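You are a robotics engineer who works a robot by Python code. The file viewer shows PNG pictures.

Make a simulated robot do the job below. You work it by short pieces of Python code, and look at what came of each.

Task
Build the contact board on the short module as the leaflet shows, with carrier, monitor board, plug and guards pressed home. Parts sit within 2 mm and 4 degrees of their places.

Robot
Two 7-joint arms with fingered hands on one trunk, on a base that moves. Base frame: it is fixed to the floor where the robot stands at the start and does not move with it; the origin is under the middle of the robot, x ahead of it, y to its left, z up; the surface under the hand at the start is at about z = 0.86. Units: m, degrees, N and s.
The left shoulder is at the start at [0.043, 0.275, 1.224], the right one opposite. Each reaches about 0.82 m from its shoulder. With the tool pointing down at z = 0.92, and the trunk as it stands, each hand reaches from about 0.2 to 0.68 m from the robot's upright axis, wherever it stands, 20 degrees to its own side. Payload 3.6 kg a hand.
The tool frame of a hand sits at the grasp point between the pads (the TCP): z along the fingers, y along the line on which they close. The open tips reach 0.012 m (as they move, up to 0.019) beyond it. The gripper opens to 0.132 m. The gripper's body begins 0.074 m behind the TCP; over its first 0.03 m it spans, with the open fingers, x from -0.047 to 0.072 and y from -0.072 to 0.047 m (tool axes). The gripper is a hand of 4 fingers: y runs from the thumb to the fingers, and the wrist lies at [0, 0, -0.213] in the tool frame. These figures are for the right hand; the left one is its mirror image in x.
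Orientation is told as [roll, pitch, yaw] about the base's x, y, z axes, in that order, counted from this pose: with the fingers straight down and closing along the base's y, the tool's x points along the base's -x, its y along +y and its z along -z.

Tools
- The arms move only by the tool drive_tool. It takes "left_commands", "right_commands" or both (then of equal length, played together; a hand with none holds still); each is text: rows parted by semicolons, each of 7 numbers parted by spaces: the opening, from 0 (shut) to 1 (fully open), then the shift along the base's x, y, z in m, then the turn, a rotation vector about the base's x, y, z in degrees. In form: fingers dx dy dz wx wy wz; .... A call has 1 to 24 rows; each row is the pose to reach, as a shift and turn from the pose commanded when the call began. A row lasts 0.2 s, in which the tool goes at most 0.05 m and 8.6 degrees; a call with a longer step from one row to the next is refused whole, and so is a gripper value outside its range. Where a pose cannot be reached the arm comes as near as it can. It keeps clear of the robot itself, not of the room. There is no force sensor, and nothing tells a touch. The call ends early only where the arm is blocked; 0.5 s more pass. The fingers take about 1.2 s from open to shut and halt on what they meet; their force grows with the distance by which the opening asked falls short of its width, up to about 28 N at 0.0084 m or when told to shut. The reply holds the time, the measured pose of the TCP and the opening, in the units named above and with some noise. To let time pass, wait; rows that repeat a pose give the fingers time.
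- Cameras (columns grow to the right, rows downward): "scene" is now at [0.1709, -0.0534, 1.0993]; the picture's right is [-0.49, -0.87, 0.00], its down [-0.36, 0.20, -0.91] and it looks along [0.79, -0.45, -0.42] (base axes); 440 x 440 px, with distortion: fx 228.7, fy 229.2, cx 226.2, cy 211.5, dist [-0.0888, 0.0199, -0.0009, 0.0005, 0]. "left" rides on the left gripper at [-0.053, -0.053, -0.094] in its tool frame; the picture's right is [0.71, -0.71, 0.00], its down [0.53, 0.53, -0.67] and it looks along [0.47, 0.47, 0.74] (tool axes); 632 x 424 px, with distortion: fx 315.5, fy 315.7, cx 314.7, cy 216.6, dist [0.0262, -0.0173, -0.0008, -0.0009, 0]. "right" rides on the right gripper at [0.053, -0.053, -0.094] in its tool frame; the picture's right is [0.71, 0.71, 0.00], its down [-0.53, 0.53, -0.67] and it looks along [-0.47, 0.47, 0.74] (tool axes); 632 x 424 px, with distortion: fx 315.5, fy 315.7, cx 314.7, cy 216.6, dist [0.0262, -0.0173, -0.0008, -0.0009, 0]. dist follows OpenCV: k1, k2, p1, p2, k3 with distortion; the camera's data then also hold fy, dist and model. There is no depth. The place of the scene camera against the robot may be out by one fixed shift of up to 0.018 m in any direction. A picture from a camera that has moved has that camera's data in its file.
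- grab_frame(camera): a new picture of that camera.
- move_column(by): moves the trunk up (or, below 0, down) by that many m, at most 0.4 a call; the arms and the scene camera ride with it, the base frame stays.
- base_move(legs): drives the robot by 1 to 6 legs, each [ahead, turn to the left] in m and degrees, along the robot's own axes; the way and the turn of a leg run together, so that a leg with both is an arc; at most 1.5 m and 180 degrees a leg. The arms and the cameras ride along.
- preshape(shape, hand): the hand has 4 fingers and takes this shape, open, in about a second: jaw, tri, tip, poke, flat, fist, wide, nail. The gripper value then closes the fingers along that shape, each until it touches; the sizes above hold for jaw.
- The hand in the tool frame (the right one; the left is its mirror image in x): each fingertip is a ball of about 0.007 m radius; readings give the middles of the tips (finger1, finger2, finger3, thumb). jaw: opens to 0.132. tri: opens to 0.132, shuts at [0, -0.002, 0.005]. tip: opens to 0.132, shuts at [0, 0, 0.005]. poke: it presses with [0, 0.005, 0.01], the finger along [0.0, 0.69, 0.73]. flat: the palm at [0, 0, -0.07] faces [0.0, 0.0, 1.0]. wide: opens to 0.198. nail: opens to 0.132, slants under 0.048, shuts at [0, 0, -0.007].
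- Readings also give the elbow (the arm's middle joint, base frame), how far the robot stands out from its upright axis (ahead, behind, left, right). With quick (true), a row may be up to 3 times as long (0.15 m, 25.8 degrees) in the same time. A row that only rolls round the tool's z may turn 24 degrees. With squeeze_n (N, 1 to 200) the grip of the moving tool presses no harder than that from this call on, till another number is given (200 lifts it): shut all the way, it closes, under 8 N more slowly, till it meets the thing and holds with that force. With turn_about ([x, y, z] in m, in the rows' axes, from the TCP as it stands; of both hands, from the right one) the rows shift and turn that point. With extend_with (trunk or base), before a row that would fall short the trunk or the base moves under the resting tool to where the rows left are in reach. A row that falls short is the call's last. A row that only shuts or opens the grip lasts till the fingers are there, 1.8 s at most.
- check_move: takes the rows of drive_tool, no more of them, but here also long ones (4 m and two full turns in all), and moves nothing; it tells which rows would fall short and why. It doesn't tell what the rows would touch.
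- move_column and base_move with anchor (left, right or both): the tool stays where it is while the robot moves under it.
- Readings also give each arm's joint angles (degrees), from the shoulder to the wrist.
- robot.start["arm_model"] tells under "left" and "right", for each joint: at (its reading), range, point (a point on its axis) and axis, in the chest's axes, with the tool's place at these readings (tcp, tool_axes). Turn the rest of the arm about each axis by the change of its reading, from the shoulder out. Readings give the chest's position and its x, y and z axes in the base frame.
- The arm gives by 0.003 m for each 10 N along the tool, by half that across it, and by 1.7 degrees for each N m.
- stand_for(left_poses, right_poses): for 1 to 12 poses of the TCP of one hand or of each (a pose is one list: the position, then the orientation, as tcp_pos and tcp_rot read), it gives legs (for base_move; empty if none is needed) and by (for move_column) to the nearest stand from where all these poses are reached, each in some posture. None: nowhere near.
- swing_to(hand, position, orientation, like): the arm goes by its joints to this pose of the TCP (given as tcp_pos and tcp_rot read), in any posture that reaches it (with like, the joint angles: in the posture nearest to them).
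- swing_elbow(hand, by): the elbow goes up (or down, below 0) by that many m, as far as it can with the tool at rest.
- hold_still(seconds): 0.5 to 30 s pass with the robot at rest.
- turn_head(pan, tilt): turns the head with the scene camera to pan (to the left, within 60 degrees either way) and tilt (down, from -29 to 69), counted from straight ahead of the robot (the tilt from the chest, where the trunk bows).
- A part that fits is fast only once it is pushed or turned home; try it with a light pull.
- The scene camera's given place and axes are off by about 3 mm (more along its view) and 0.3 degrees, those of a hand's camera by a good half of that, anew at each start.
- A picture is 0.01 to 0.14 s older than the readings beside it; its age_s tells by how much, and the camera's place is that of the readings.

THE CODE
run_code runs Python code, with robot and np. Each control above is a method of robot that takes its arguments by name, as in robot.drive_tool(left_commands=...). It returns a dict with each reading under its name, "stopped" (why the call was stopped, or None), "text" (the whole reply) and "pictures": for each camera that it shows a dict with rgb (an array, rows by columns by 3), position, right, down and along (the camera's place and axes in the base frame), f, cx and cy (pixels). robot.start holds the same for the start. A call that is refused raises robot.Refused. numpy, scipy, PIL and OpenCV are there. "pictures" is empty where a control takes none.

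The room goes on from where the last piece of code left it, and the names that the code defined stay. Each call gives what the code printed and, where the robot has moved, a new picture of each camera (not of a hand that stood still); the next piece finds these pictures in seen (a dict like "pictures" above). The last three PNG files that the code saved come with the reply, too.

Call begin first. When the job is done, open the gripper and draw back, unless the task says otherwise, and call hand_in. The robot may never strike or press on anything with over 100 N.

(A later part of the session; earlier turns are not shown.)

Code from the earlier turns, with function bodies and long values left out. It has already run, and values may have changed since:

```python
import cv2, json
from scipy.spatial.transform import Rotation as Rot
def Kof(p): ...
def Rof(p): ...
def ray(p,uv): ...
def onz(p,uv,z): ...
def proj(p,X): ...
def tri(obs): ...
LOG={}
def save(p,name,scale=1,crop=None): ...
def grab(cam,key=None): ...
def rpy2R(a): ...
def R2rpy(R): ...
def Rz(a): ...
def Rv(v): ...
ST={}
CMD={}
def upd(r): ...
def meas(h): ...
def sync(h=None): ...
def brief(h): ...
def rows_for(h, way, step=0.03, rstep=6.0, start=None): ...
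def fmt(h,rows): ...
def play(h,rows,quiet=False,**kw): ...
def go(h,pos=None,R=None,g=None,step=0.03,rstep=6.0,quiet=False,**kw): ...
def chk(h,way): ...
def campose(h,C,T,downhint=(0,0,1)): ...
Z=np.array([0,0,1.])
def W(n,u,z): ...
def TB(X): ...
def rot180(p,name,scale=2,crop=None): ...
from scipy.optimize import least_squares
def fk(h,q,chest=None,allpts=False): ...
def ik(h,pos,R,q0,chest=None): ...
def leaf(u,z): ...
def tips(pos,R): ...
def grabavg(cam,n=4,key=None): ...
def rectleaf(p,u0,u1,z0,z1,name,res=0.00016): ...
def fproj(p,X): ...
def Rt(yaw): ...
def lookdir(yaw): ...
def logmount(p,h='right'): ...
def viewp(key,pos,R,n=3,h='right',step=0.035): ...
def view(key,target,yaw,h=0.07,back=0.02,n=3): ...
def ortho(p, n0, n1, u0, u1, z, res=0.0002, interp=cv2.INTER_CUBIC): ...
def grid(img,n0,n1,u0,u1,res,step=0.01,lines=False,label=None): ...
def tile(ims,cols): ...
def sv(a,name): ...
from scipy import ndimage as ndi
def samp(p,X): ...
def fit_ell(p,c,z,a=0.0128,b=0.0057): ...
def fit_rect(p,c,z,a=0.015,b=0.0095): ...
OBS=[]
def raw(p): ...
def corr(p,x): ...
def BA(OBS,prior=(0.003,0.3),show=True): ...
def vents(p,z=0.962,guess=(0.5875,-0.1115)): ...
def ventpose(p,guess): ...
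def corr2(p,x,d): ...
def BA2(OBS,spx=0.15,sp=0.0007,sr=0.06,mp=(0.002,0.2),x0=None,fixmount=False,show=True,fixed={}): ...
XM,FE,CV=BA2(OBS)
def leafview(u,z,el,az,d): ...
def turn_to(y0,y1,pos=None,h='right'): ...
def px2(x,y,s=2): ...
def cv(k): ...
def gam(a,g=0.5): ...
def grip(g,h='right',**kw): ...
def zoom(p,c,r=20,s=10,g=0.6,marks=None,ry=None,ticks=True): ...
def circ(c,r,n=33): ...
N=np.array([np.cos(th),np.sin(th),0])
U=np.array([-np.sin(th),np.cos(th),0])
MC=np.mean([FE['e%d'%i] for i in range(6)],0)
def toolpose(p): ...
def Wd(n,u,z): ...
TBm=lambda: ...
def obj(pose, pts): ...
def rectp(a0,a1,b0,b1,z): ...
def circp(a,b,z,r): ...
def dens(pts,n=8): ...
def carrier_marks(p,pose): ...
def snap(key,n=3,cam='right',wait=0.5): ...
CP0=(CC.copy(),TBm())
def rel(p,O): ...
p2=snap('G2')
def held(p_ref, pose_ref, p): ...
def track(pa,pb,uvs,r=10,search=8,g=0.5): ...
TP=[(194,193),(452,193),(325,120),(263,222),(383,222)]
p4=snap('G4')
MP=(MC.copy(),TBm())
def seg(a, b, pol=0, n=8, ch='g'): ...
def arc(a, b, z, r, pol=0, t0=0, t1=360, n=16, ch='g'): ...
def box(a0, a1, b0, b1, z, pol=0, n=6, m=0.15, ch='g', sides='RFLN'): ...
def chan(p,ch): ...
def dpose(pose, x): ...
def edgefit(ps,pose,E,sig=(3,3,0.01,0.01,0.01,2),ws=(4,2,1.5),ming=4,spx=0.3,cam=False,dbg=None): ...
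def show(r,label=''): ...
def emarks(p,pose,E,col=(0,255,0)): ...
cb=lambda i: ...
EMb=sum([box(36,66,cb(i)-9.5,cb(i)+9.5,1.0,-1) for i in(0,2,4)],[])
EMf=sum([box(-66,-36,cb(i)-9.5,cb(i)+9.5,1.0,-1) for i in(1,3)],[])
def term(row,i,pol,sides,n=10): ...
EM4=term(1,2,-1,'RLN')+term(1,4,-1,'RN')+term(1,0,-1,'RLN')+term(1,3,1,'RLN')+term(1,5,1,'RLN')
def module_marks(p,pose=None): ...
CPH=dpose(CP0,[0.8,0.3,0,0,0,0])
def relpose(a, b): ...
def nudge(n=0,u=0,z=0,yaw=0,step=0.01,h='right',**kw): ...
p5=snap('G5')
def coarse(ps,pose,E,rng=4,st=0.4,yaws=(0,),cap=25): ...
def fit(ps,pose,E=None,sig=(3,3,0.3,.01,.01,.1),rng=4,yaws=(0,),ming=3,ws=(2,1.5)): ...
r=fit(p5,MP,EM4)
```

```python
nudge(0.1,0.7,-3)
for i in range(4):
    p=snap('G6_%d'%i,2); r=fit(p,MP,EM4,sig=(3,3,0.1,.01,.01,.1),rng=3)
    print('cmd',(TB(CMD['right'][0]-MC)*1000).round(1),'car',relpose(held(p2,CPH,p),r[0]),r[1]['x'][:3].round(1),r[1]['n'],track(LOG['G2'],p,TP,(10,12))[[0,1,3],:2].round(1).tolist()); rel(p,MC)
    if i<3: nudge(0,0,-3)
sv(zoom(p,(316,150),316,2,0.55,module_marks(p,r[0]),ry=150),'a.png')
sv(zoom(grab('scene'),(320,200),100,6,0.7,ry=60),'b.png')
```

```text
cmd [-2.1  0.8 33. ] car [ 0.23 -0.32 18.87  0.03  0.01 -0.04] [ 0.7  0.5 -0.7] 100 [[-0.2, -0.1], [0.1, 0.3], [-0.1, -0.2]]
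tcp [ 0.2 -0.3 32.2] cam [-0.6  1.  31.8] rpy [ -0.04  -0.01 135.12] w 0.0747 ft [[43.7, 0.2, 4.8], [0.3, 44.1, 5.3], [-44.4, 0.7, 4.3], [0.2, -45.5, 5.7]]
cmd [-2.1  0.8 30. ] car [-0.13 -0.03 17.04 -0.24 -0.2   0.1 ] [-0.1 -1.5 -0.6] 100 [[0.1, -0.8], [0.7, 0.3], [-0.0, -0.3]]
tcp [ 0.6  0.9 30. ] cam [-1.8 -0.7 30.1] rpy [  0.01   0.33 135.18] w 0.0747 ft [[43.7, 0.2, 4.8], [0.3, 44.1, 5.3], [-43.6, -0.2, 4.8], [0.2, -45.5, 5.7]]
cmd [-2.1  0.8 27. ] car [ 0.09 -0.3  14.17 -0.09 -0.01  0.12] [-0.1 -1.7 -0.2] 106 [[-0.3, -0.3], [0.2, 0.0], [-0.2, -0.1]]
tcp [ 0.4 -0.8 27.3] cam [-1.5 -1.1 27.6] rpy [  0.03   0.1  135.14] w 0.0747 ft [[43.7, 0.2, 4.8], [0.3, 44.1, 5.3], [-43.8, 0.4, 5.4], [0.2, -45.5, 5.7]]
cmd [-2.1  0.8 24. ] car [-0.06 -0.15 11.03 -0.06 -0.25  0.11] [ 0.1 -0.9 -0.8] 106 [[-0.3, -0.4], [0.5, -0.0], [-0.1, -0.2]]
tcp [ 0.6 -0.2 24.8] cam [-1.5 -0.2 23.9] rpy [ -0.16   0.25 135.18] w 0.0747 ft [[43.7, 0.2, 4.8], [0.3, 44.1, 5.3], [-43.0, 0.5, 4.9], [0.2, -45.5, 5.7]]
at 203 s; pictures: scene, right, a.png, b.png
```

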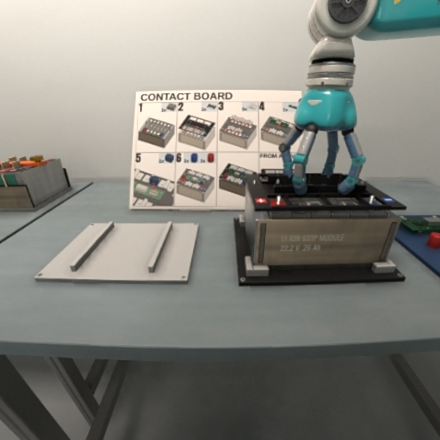

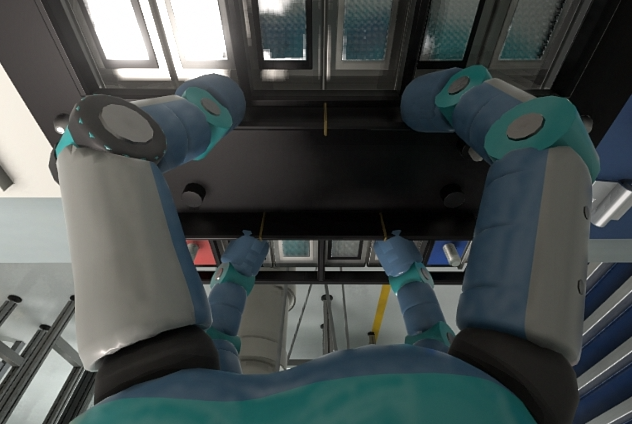

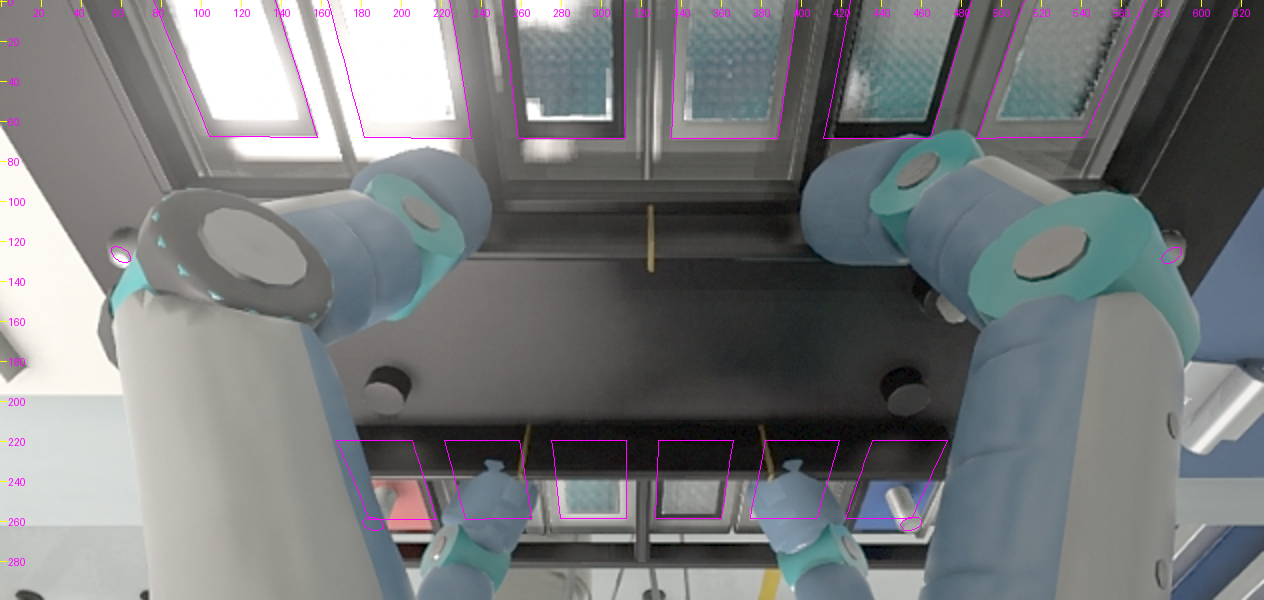

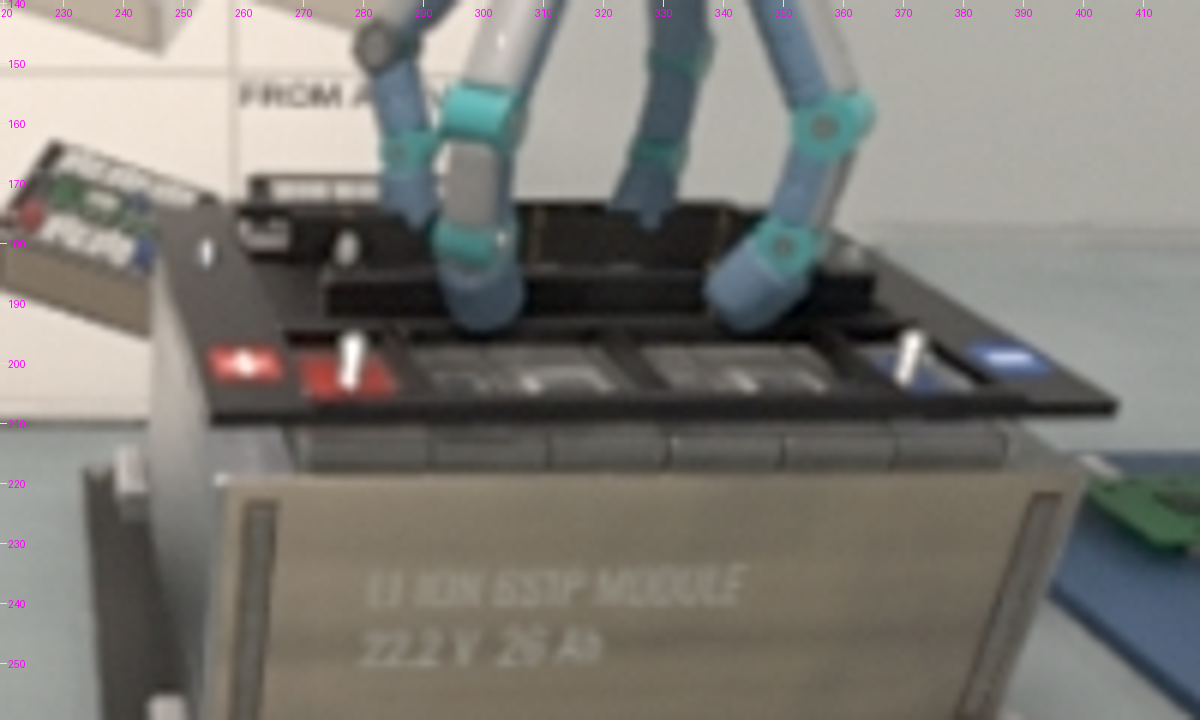

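```python
def carstep(dz,key):
    nudge(0,0,dz)
    p=snap(key,2); r=fit(p,MP,EM4,sig=(3,3,1.5,.01,.01,.1),rng=3)
    print('cmd',(TB(CMD['right'][0]-MC)*1000).round(1),'car',relpose(held(p2,CPH,p),r[0]),r[1]['x'][:3].round(1),r[1]['n'],track(LOG['G2'],p,TP,(10,12))[[0,1,3],:2].round(1).tolist()); rel(p,MC)
    return p,r
for i in range(4):
    p,r=carstep(-2,'G7_%d'%i)
sv(zoom(p,(316,150),316,2,0.55,None,ry=150),'a.png')
sv(zoom(grab('scene'),(320,200),100,6,0.7,ry=60),'b.png')
```

```text
cmd [-2.1  0.8 22. ] car [ 0.16 -0.03  8.35 -0.04 -0.11  0.07] [-0.2 -1.2 -0. ] 103 [[-0.2, -0.3], [0.4, 0.0], [-0.1, -0.1]]
tcp [-0.6  1.4 21.9] cam [-1.6 -0.3 22. ] rpy [ -0.08   0.13 135.19] w 0.0747 ft [[43.7, 0.2, 4.8], [0.3, 44.1, 5.3], [-43.0, 0.5, 4.9], [0.2, -45.5, 5.7]]
cmd [-2.1  0.8 20. ] car [ 0.14  0.19  7.39  0.02 -0.04  0.16] [ 0.1 -0.2 -0.1] 98 [[-0.3, 0.2], [0.8, 0.1], [-0.0, -0.1]]
tcp [-0.5  0.3 20.8] cam [-1.3  0.9 21. ] rpy [ -0.07   0.04 135.15] w 0.0747 ft [[43.7, 0.2, 4.8], [0.3, 44.1, 5.3], [-43.0, 0.5, 4.9], [0.2, -45.5, 5.7]]
cmd [-2.1  0.8 18. ] car [ 0.08  0.32  7.2   0.03 -0.05  0.14] [ 0.2 -0.3 -0.1] 99 [[-0.3, 0.4], [0.8, 0.3], [-0.0, 0.2]]
tcp [-0.5  0.4 20.6] cam [-1.3  0.9 20.8] rpy [ -0.08   0.04 135.14] w 0.0747 ft [[43.7, 0.2, 4.8], [0.3, 44.1, 5.3], [-43.0, 0.5, 4.9], [0.2, -45.5, 5.7]]
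cmd [-2.1  0.8 16. ] car [ 0.18  0.41  6.92  0.07 -0.14  0.13] [ 0.1 -0.2 -0.1] 99 [[-0.4, 0.8], [1.2, 0.8], [0.0, 0.9]]
tcp [-0.4  0.5 20.3] cam [-1.3  1.  20.4] rpy [ -0.17   0.08 135.15] w 0.0746 ft [[43.7, 0.2, 4.8], [0.3, 44.1, 5.3], [-43.0, 0.5, 4.9], [0.2, -45.5, 5.7]]
at 208 s; pictures: scene, right, a.png, b.png
```

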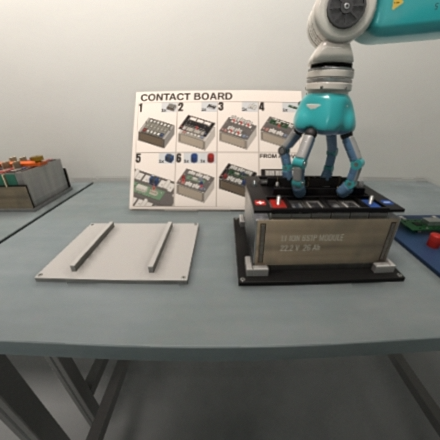

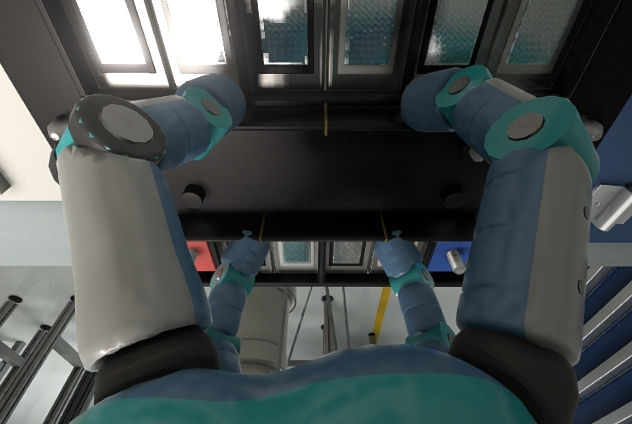

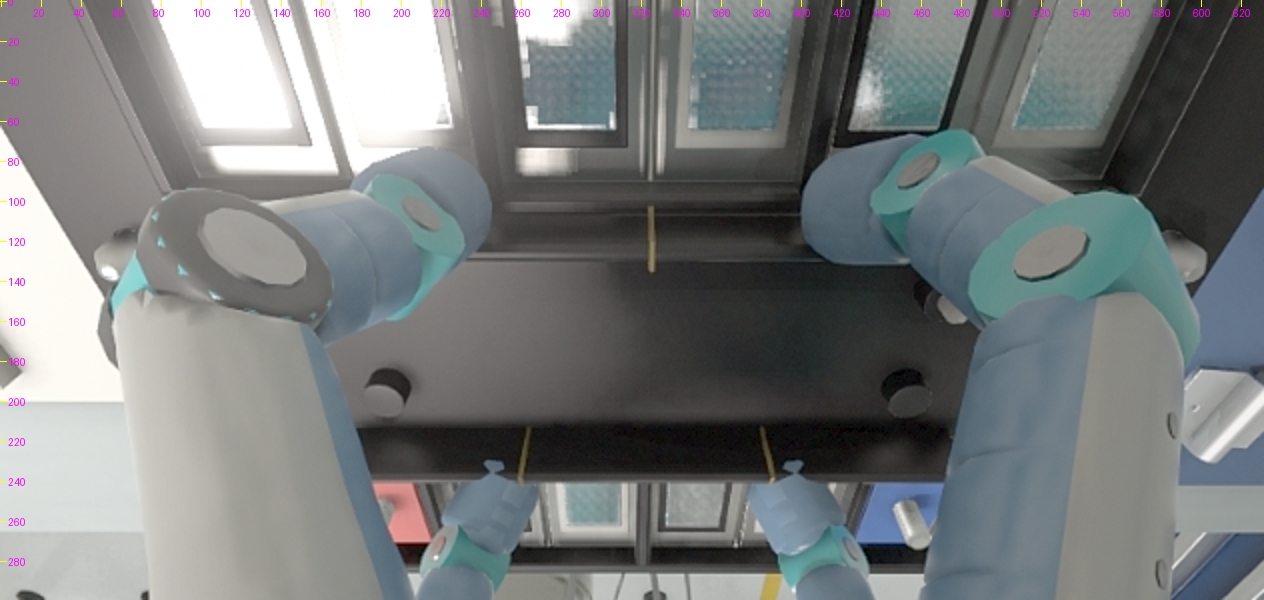

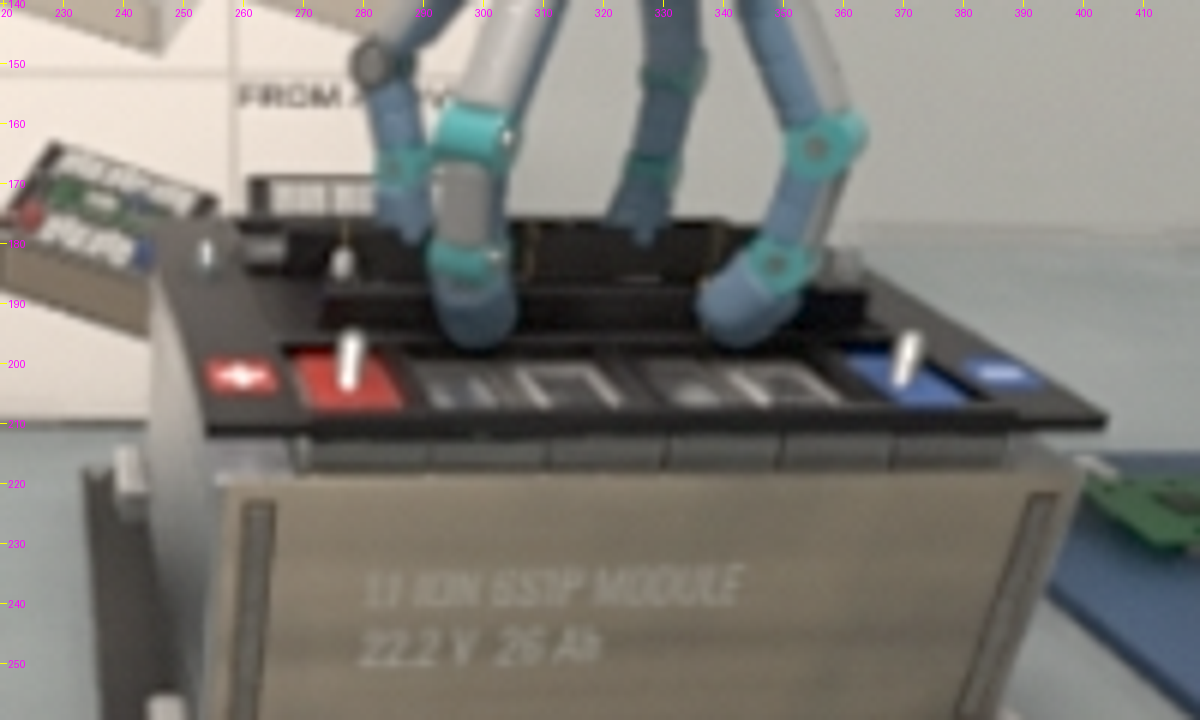

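```python
for i in range(4):
    p,r=carstep(-1.7,'G8_%d'%i)
sv(zoom(p,(316,150),316,2,0.55,None,ry=150),'a.png')
sv(zoom(grab('scene'),(320,200),100,6,0.7,ry=60),'b.png')
```

```text
cmd [-2.1  0.8 14.3] car [ 0.76  0.37  6.87  0.22 -0.21  0.11] [ 0.7 -1.  -1.4] 103 [[-0.3, 1.0], [1.3, 1.3], [-0.0, 1.4]]
tcp [ 0.6  0.6 20.3] cam [-0.1  0.1 19.1] rpy [ -0.33   0.02 135.2 ] w 0.0746 ft [[43.7, 0.2, 4.8], [0.3, 44.1, 5.3], [-43.0, 0.5, 4.9], [0.2, -45.5, 5.7]]
cmd [-2.1  0.8 12.6] car [ 0.79  0.31  6.77  0.18 -0.25  0.06] [ 0.7 -1.  -1.4] 103 [[-0.6, 1.2], [1.3, 1.3], [-0.2, 1.7]]
tcp [ 0.6  0.5 20.2] cam [-0.1  0.1 19. ] rpy [ -0.33   0.08 135.17] w 0.0746 ft [[43.7, 0.2, 4.8], [0.3, 44.1, 5.3], [-43.0, 0.5, 4.9], [0.2, -45.5, 5.7]]
cmd [-2.1  0.8 10.9] car [ 0.72  0.45  6.64  0.14 -0.22  0.01] [ 0.7 -1.  -1.4] 103 [[-0.6, 1.3], [1.5, 1.5], [-0.0, 1.7]]
tcp [ 0.6  0.6 20.1] cam [-0.2  0.2 18.9] rpy [ -0.29   0.08 135.2 ] w 0.0748 ft [[43.7, 0.2, 4.8], [0.3, 44.1, 5.3], [-43.0, 0.5, 4.9], [0.2, -45.5, 5.7]]
cmd [-2.1  0.8  9.2] car [ 0.7   0.46  6.54  0.11 -0.22  0.04] [ 0.8 -1.1 -1.4] 104 [[-0.6, 1.5], [1.6, 1.5], [0.0, 1.7]]
tcp [ 0.7  0.6 20. ] cam [-0.1  0.2 18.8] rpy [ -0.26   0.11 135.2 ] w 0.0748 ft [[43.7, 0.2, 4.8], [0.0, 44.1, 4.3], [-42.9, 0.0, 3.8], [0.2, -45.5, 5.7]]
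at 213 s; pictures: scene, a.png, b.png
```

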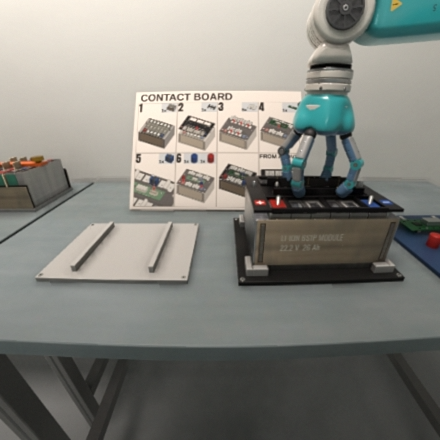

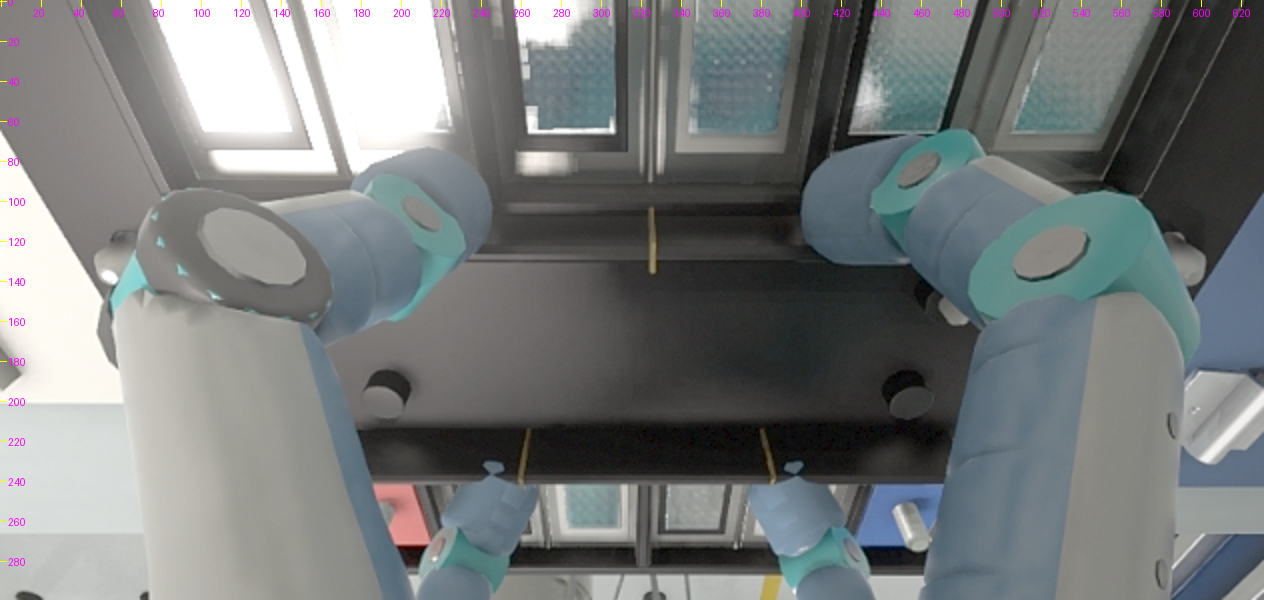

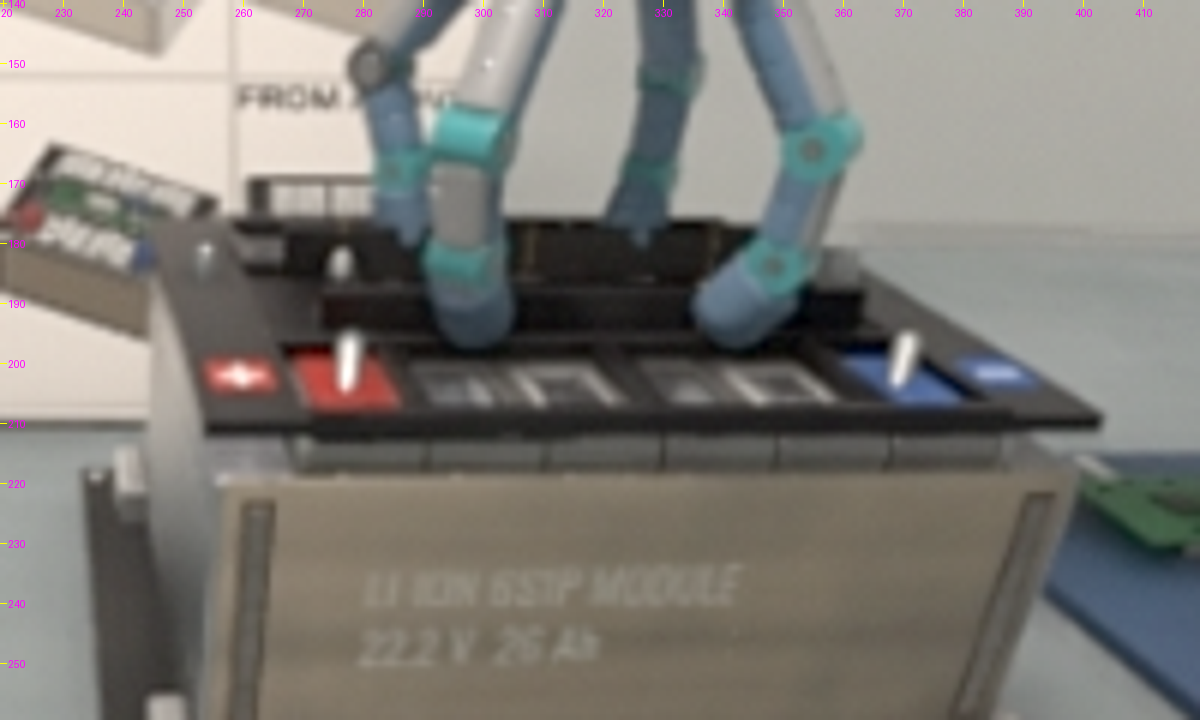

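```python
p,r=carstep(6,'G9_0')
p,r=carstep(5,'G9_1')
p,r=carstep(1.2,'G9_2')
p,r=carstep(1.0,'G9_3')
```

```text
cmd [-2.1  0.8 15.2] car [ 0.04 -0.88  4.54  0.03 -0.25  0.04] [1.1 1.2 0. ] 73 [[-0.5, 1.2], [1.5, 1.1], [-0.0, 1.5]]
tcp [ 0.6  0.6 20.2] cam [-0.5  1.2 18.2] rpy [ -0.23   0.18 135.06] w 0.0748 ft [[43.7, 0.2, 4.8], [0.0, 44.1, 4.3], [-43.1, -0.3, 4.8], [0.2, -45.5, 5.7]]
cmd [-2.1  0.8 20.2] car [ 0.59  0.32  7.14 -0.13 -0.18  0.15] [ 0.7 -1.4 -0.9] 99 [[-0.3, 0.6], [1.0, 0.3], [-0.0, 0.6]]
tcp [ 0.6  0.6 20.7] cam [-0.3 -0.2 19.9] rpy [ -0.06   0.25 135.14] w 0.0749 ft [[43.7, 0.2, 4.8], [0.0, 44.1, 4.3], [-43.1, -0.3, 4.8], [0.2, -45.5, 5.7]]
cmd [-2.1  0.8 21.4] car [ 0.65  0.29  7.27 -0.15 -0.09  0.17] [ 0.6 -1.5 -1. ] 100 [[-0.3, 0.5], [0.6, 0.3], [0.0, 0.4]]
tcp [ 0.6  0.5 20.8] cam [-0.3 -0.3 19.9] rpy [  0.01   0.2  135.15] w 0.0749 ft [[43.7, 0.2, 4.8], [0.0, 44.1, 4.3], [-43.1, -0.3, 4.8], [0.2, -45.5, 5.7]]
cmd [-2.1  0.8 22.4] car [ 0.63  0.32  7.42 -0.16 -0.1   0.12] [ 0.6 -1.4 -1. ] 98 [[-0.2, 0.2], [0.5, 0.0], [0.0, 0.0]]
tcp [ 0.5  0.8 20.9] cam [-0.3 -0.2 20.1] rpy [  0.01   0.21 135.14] w 0.0749 ft [[43.7, 0.2, 4.8], [0.0, 44.1, 4.3], [-43.1, -0.3, 4.8], [0.2, -45.5, 5.7]]
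at 217 s; pictures: scene
```

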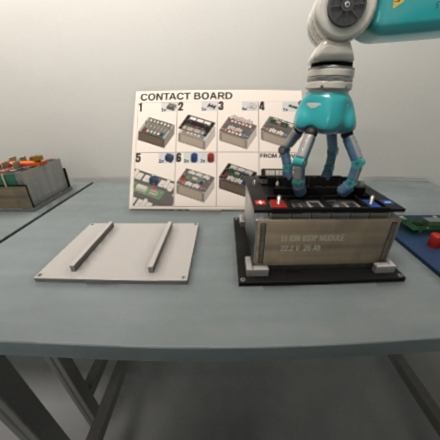

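```python
p,r=carstep(1.2,'G9_4')
p,r=carstep(0.6,'G9_5')
```

```text
cmd [-2.1  0.8 23.6] car [ 0.65  0.26  7.62 -0.07 -0.07  0.1 ] [ 0.7 -1.3 -0.7] 100 [[-0.2, -0.1], [0.1, -0.3], [-0.0, -0.0]]
tcp [ 0.5  0.8 21.1] cam [-0.3 -0.2 20.5] rpy [ -0.02   0.13 135.1 ] w 0.0749 ft [[43.7, 0.2, 4.8], [0.0, 44.1, 4.3], [-43.1, -0.3, 4.8], [0.2, -45.5, 5.7]]
cmd [-2.1  0.8 24.2] car [ 0.53  0.15  7.69 -0.09 -0.02  0.14] [ 0.7 -1.2 -0.6] 100 [[-0.3, -0.3], [0.2, -0.7], [-0.0, -0.2]]
tcp [ 0.4  0.8 21.3] cam [-0.3 -0.2 20.7] rpy [  0.03   0.11 135.09] w 0.075 ft [[43.7, 0.2, 4.8], [0.0, 44.1, 4.3], [-43.1, -0.3, 4.8], [0.2, -45.5, 5.7]]
at 219 s; pictures: scene
```

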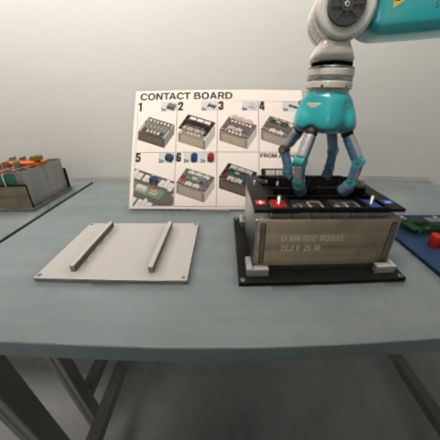

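```python
nudge(0,0,-13,step=0.004); upd(robot.hold_still(seconds=0.5)); print(TB(meas('right')[0]-MC)*1000)
nudge(0,0,9.6,step=0.004)
grip(0.72)
go('right',MC+Z*0.06,step=0.01,quiet=True)
grip(1.0)
p=view('S135',MC,135,0.10,0.04)
p=view('S90',MC,90,0.09,0.04)
p=view('S45',MC+U*-0.04,45,0.085,0.09); save(p,'a.png',2)
p=view('S0',MC,10,0.085,0.07); save(p,'b.png',2)
```

```text
[ 1.1332 -0.9089 20.8672]
grip 0.72 t 222.4 w 0.0948 [[0.0546, -0.0003, 0.0046], [0.0, 0.0537, 0.0055], [-0.0551, -0.0004, 0.0048], [0.0004, -0.0557, 0.0045]]
grip 1.0 t 224.5 w 0.1318 [[0.0727, -0.0004, 0.0048], [-0.0005, 0.0723, 0.0048], [-0.0729, 0.0, 0.0051], [-0.0002, -0.0725, 0.0052]]
right t 225.9 pos [0.5644, -0.3052, 1.0617] rot [-0.2, -0.1, 118.2] w 0.1318 J [66.8, 81.0, -53.1, 107.2, -82.6, 96.0, 26.8] stop None
right t 227.9 pos [0.5455, -0.33, 1.0515] rot [0.1, 0.1, 73.2] w 0.1318 J [63.4, 87.0, -53.2, 112.0, -81.2, 92.4, 70.4] stop None
right t 230.1 pos [0.4882, -0.4194, 1.0459] rot [0.2, 0.0, 28.3] w 0.1318 J [53.2, 109.4, -54.2, 120.0, -74.4, 79.7, 101.4] stop None
right t 231.9 pos [0.4696, -0.3364, 1.0467] rot [-0.3, 0.0, -6.7] w 0.1318 J [57.9, 99.0, -50.5, 129.0, -77.4, 85.9, 155.9] stop None
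at 232 s; pictures: scene, right, a.png, b.png
```

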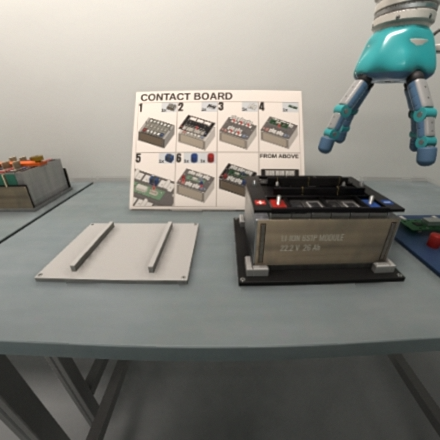

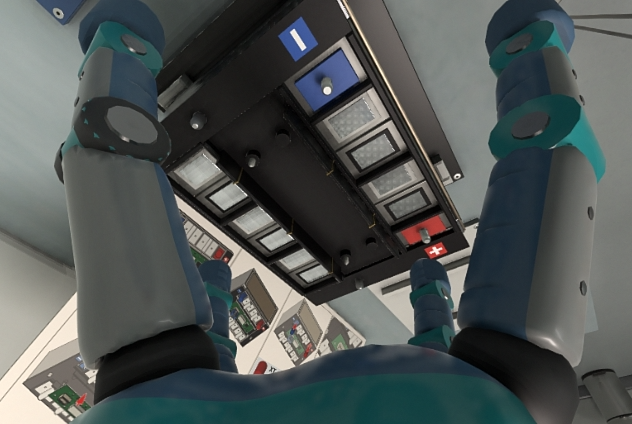

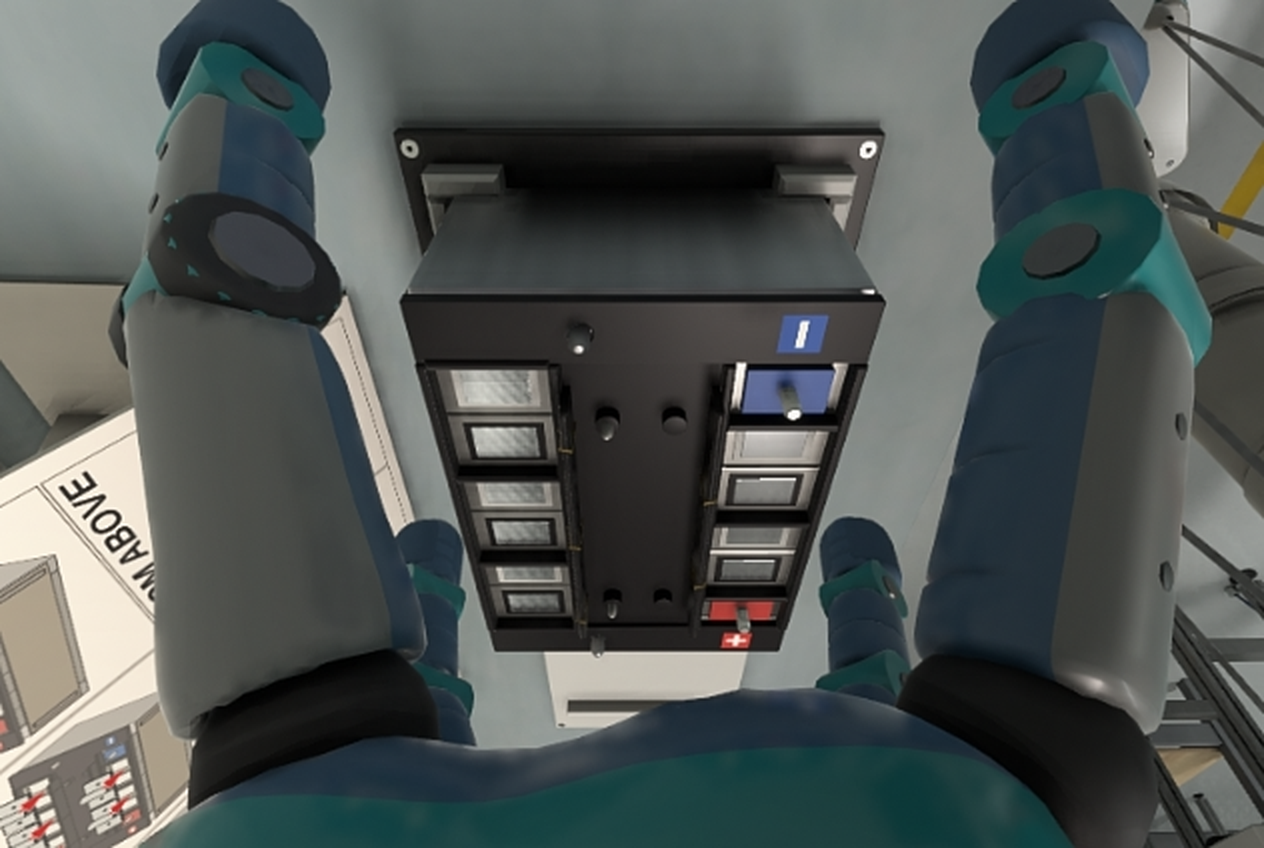

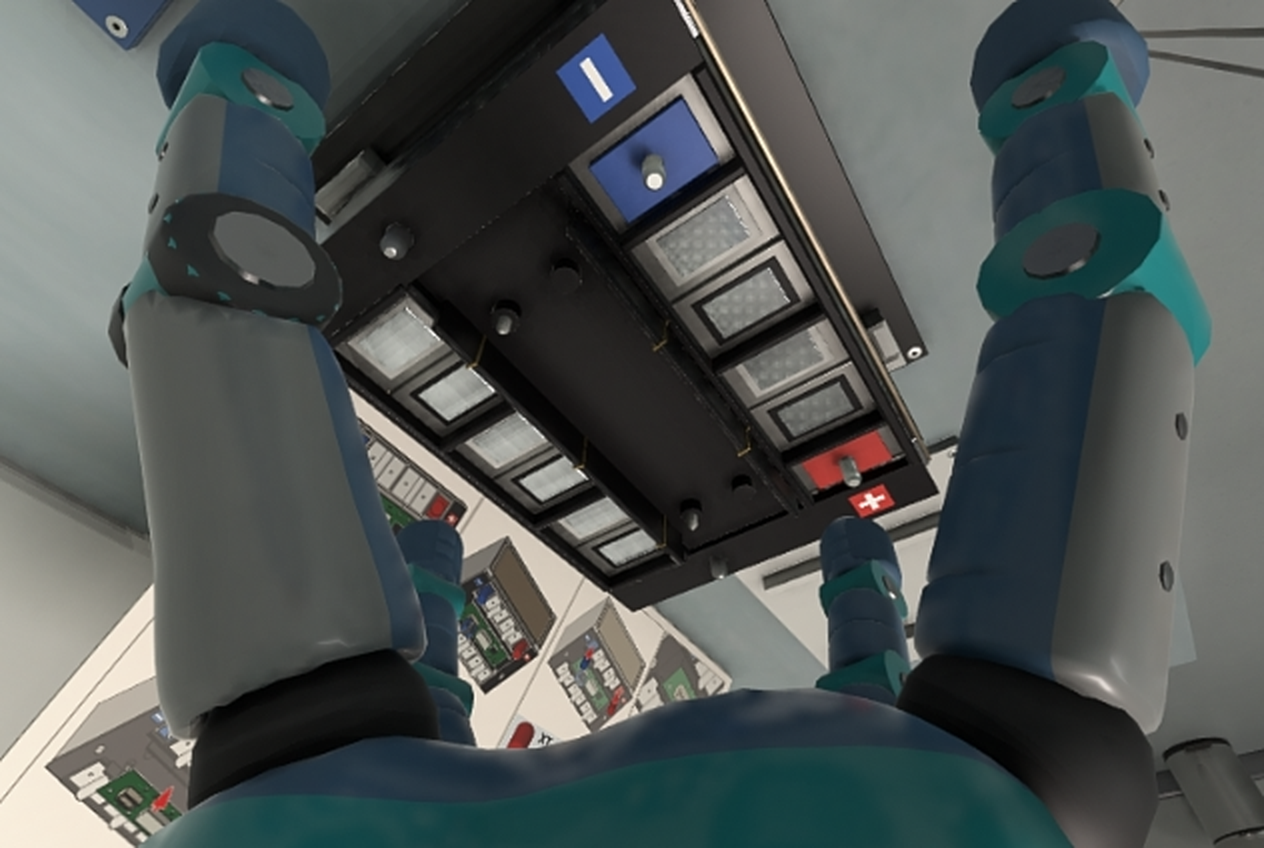

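```python
go('right',W(0.52,-0.13,1.10),Rt(45),rstep=8,quiet=True)
r=upd(robot.base_move(legs=[[0,-20]])); sync(); print(ST['robot x, y, heading'],TB(meas('right')[0]),TB(meas('left')[0]))
upd(robot.turn_head(pan=-42,tilt=28))
go('right',W(0.52,-0.42,1.06),Rt(90),rstep=8,quiet=True)
p=view('TB90',W(0.50,-0.42,0.87),90,0.12,0.06); save(p,'a.png',2)
p=view('TB180',W(0.53,-0.46,0.87),180,0.125,0.06); save(p,'b.png',2)
p=view('TB270',W(0.55,-0.48,0.87),270,0.125,0.05); save(p,'c.png',2)
```

```text
[0.0707, -0.0152, -7.0] [ 0.4537 -0.2636  1.0992] [0.4415 0.3196 1.1711]
right t 240.4 pos [0.3875, -0.5977, 0.991] rot [-0.1, 0.3, 73.2] w 0.1318 J [48.4, 97.6, -54.5, 98.9, -80.9, 79.8, 24.5] stop None
right t 243.6 pos [0.4266, -0.5642, 0.9964] rot [-0.1, 0.0, 163.0] w 0.1318 J [52.6, 89.2, -52.7, 96.6, -84.7, 85.4, -59.5] stop None
right t 247.0 pos [0.3639, -0.5748, 0.9952] rot [-0.1, -0.2, -106.7] w 0.1318 J [42.4, 101.5, -49.1, 107.2, -80.2, 78.2, -150.9] stop None
at 247 s; pictures: scene, right, left, a.png, b.png, c.png
```

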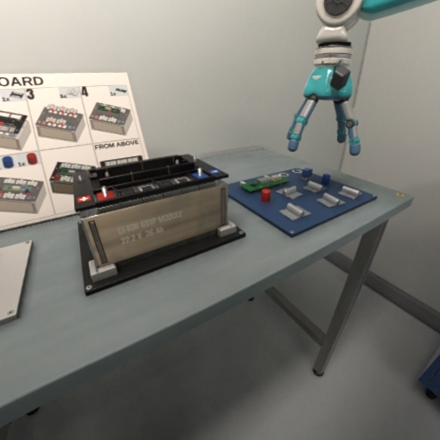

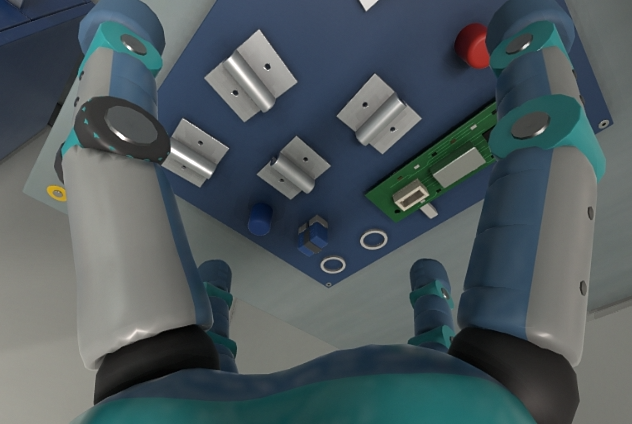

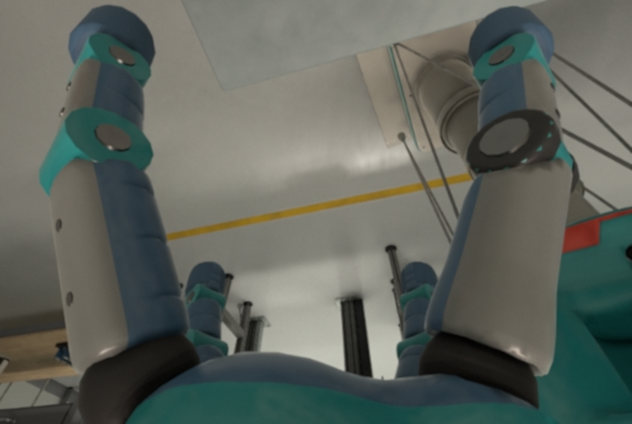

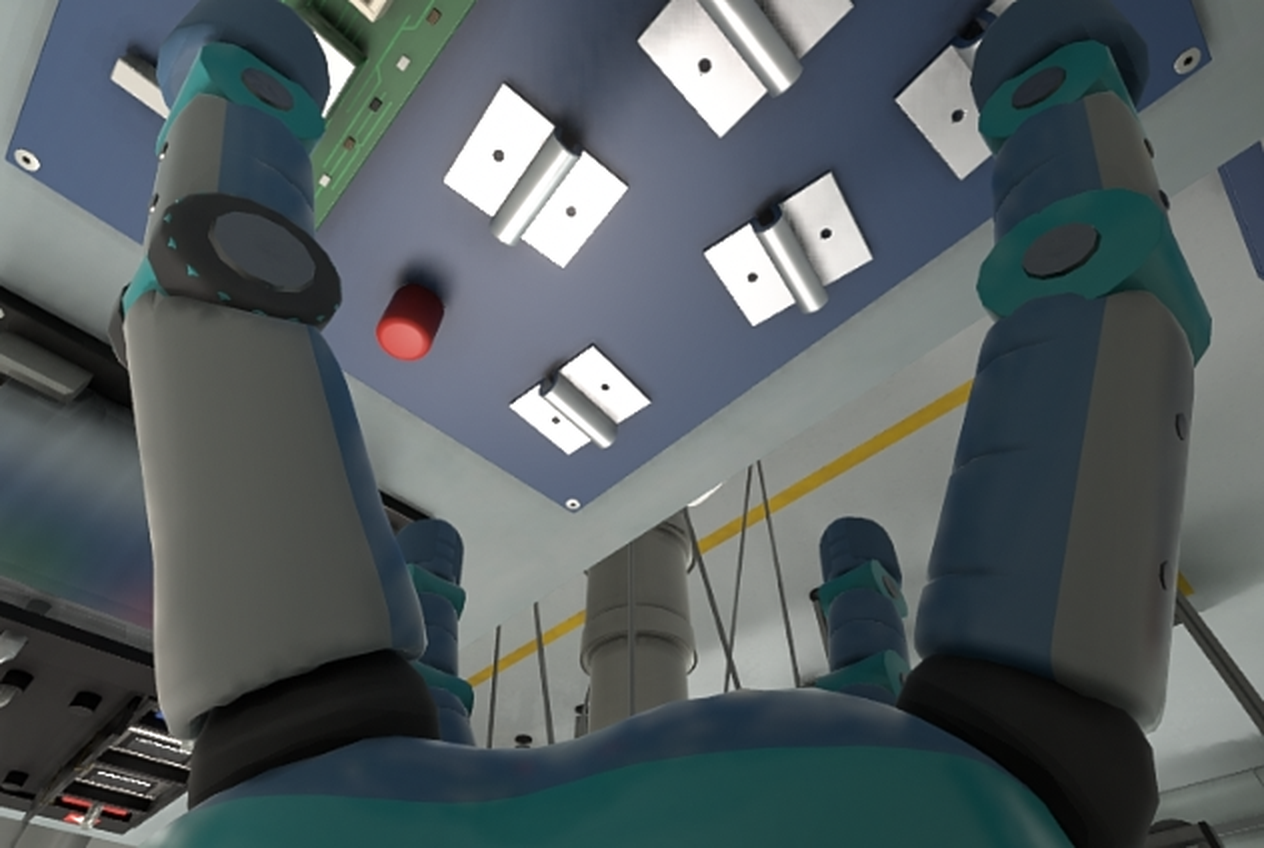

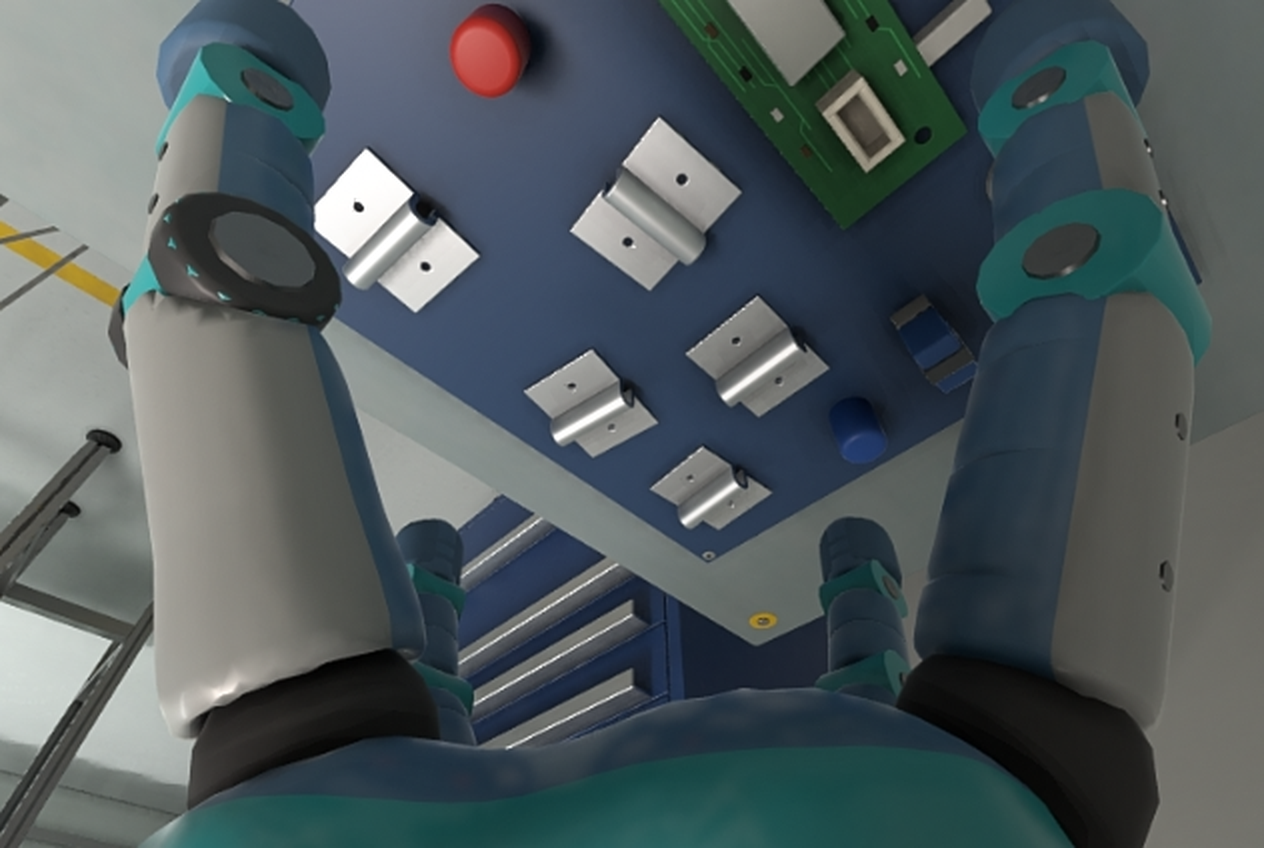

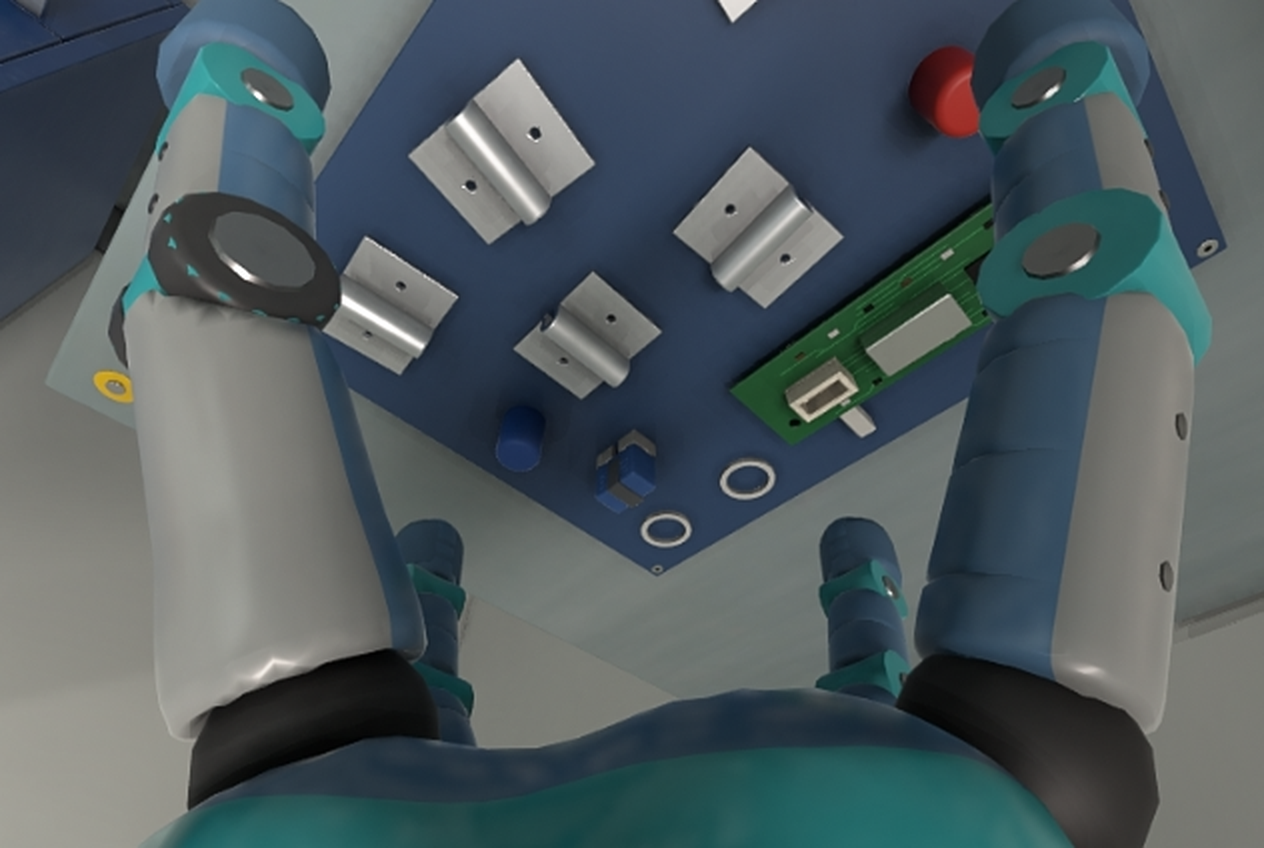

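```python
pk={'TT1':dict(Al=(461,405),Ar=(522,411),Bl=(681,417),Br=(739,427),Cl=(845,420),Cr=(906,414),Df=(612,212),Dn=(619,280),El=(755,276),Er=(819,276),bL=(434,41),bR=(714,41),sFL=(391,491)),
'TA135':dict(Al=(459,509),Ar=(521,513),Bl=(677,517),Br=(734,524),Cr=(903,517),Df=(606,359),Dn=(615,417),El=(762,414),Er=(831,414),bL=(374,204),bR=(733,203),sBR=(1200,27)),
'TA45':dict(Df=(640,391),Dn=(713,384),Er=(731,143),El=(724,237),Br=(933,243),Bl=(895,319),Ar=(841,467),bR=(457,309),bL=(504,521)),
'TA0':dict(Er=(486,147),El=(581,189),Dn=(757,265),Df=(720,336),bR=(546,433),bL=(788,513),sBL=(804,574)),
'TB90':dict(Df=(499,156),Dn=(571,212),El=(705,65),Bl=(752,277),Br=(826,234),Al=(555,421),Ar=(605,387),Cl=(958,116),sFL=(573,505),sFR=(1186,61),sBL=(27,160)),
'TB180':dict(Al=(359,207),Ar=(426,267),Df=(682,179),Dn=(628,242),El=(737,341),Er=(779,381),Bl=(572,386),Br=(611,427),Cl=(690,478),Cr=(731,504),bR=(922,135),sFR=(709,556)),
'TB270':dict(Bl=(535,133),Br=(471,186),Cl=(401,286),Cr=(368,335),Dn=(730,209),Df=(785,258),El=(611,318),Er=(563,360),bR=(795,423),sBR=(657,570),sBL=(1207,248))}
def blob(p,uv,r=5,dark=True):
    g=gam(p['rgb'],0.7).astype(np.float32).mean(2); uv=np.array(uv,float)
    for it in range(3):
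        t=cv2.resize(cv2.getRectSubPix(g,(2*r+1,2*r+1),tuple(uv)),None,fx=4,fy=4,interpolation=cv2.INTER_CUBIC)
        yy,xx=(np.mgrid[:t.shape[0],:t.shape[1]]+0.5)/4-0.5-r; rr=np.hypot(xx,yy)
        bg=np.median(t[(rr>r-1.2)&(rr<r)]); d=(bg-t) if dark else (t-bg)
        w=np.clip((d/d[rr<r-1].max()-0.2)/0.3,0,1)*(rr<r)
        uv=uv+[(w*xx).sum()/w.sum(),(w*yy).sum()/w.sum()]
    return uv
OT=[]
for k,d in pk.items():
    for n,c in d.items():
        uv=px2(*c)
        if n[0]!='s':
            u2=blob(LOG[k],uv,6 if n[0]=='b' else 5)
            if np.linalg.norm(u2-uv)<0.8: uv=u2
        OT.append((k,n,uv,0.3))
XM2,FE2,CV2=BA2(OBS+OT,x0=XM)
```

```text
mount mm [-2.3364  2.0441  1.6708] deg [ 0.1523 -0.045   0.003 ] rms(sig) 0.4093631346965031
sd [0.3516 0.6381 1.1724] [0.052  0.1094 0.1305] view rms [0.5401 0.4483 0.519 ] [0.0157 0.0173 0.025 ]
Al [ 491.21 -358.45  871.27] [0.52 0.71 1.21] 4
Ar [ 488.11 -387.22  870.58] [0.49 0.59 1.18] 5
Bl [ 484.64 -462.82  870.57] [0.5  0.39 1.16] 6
Br [ 479.79 -491.33  870.65] [0.55 0.41 1.16] 6
Cl [ 483.23 -541.62  870.55] [0.64 0.56 1.2 ] 4
Cr [ 485.76 -570.32  871.16] [0.7  0.73 1.22] 4
Df [ 577.31 -431.1   870.53] [0.35 0.34 1.14] 7
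Dn [ 548.57 -433.86  870.46] [0.32 0.34 1.14] 7
El [ 549.71 -495.07  870.81] [0.34 0.38 1.15] 7
Er [ 549.85 -523.88  870.67] [0.38 0.48 1.15] 6
bL [ 640.64 -361.09  877.74] [0.68 0.57 1.14] 4
bR [ 640.85 -472.94  877.17] [0.52 0.44 1.12] 6
e0 [586.47 -61.83 962.13] [0.34 0.41 1.08] 20
e1 [586.55 -88.56 962.08] [0.28 0.28 1.08] 22
e2 [ 586.63 -115.31  962.05] [0.24 0.19 1.08] 23
e3 [ 586.64 -142.08  962.08] [0.22 0.22 1.09] 23
e4 [ 586.69 -168.82  962.1 ] [0.24 0.34 1.09] 24
e5 [ 586.75 -195.58  962.15] [0.29 0.49 1.09] 23
sBL [ 684.84 -319.77  868.3 ] [1.05 0.79 1.22] 3
sBR [ 685.43 -597.33  868.91] [0.75 1.08 1.25] 2
sFL [ 447.09 -320.56  868.96] [0.73 1.23 1.6 ] 2
sFR [ 448.36 -597.37  869.42] [1.18 0.85 1.45] 2
bad TA135 Cr [-4.1592 -0.8762]
at 247 s; pictures: none, as the robot has not moved
```

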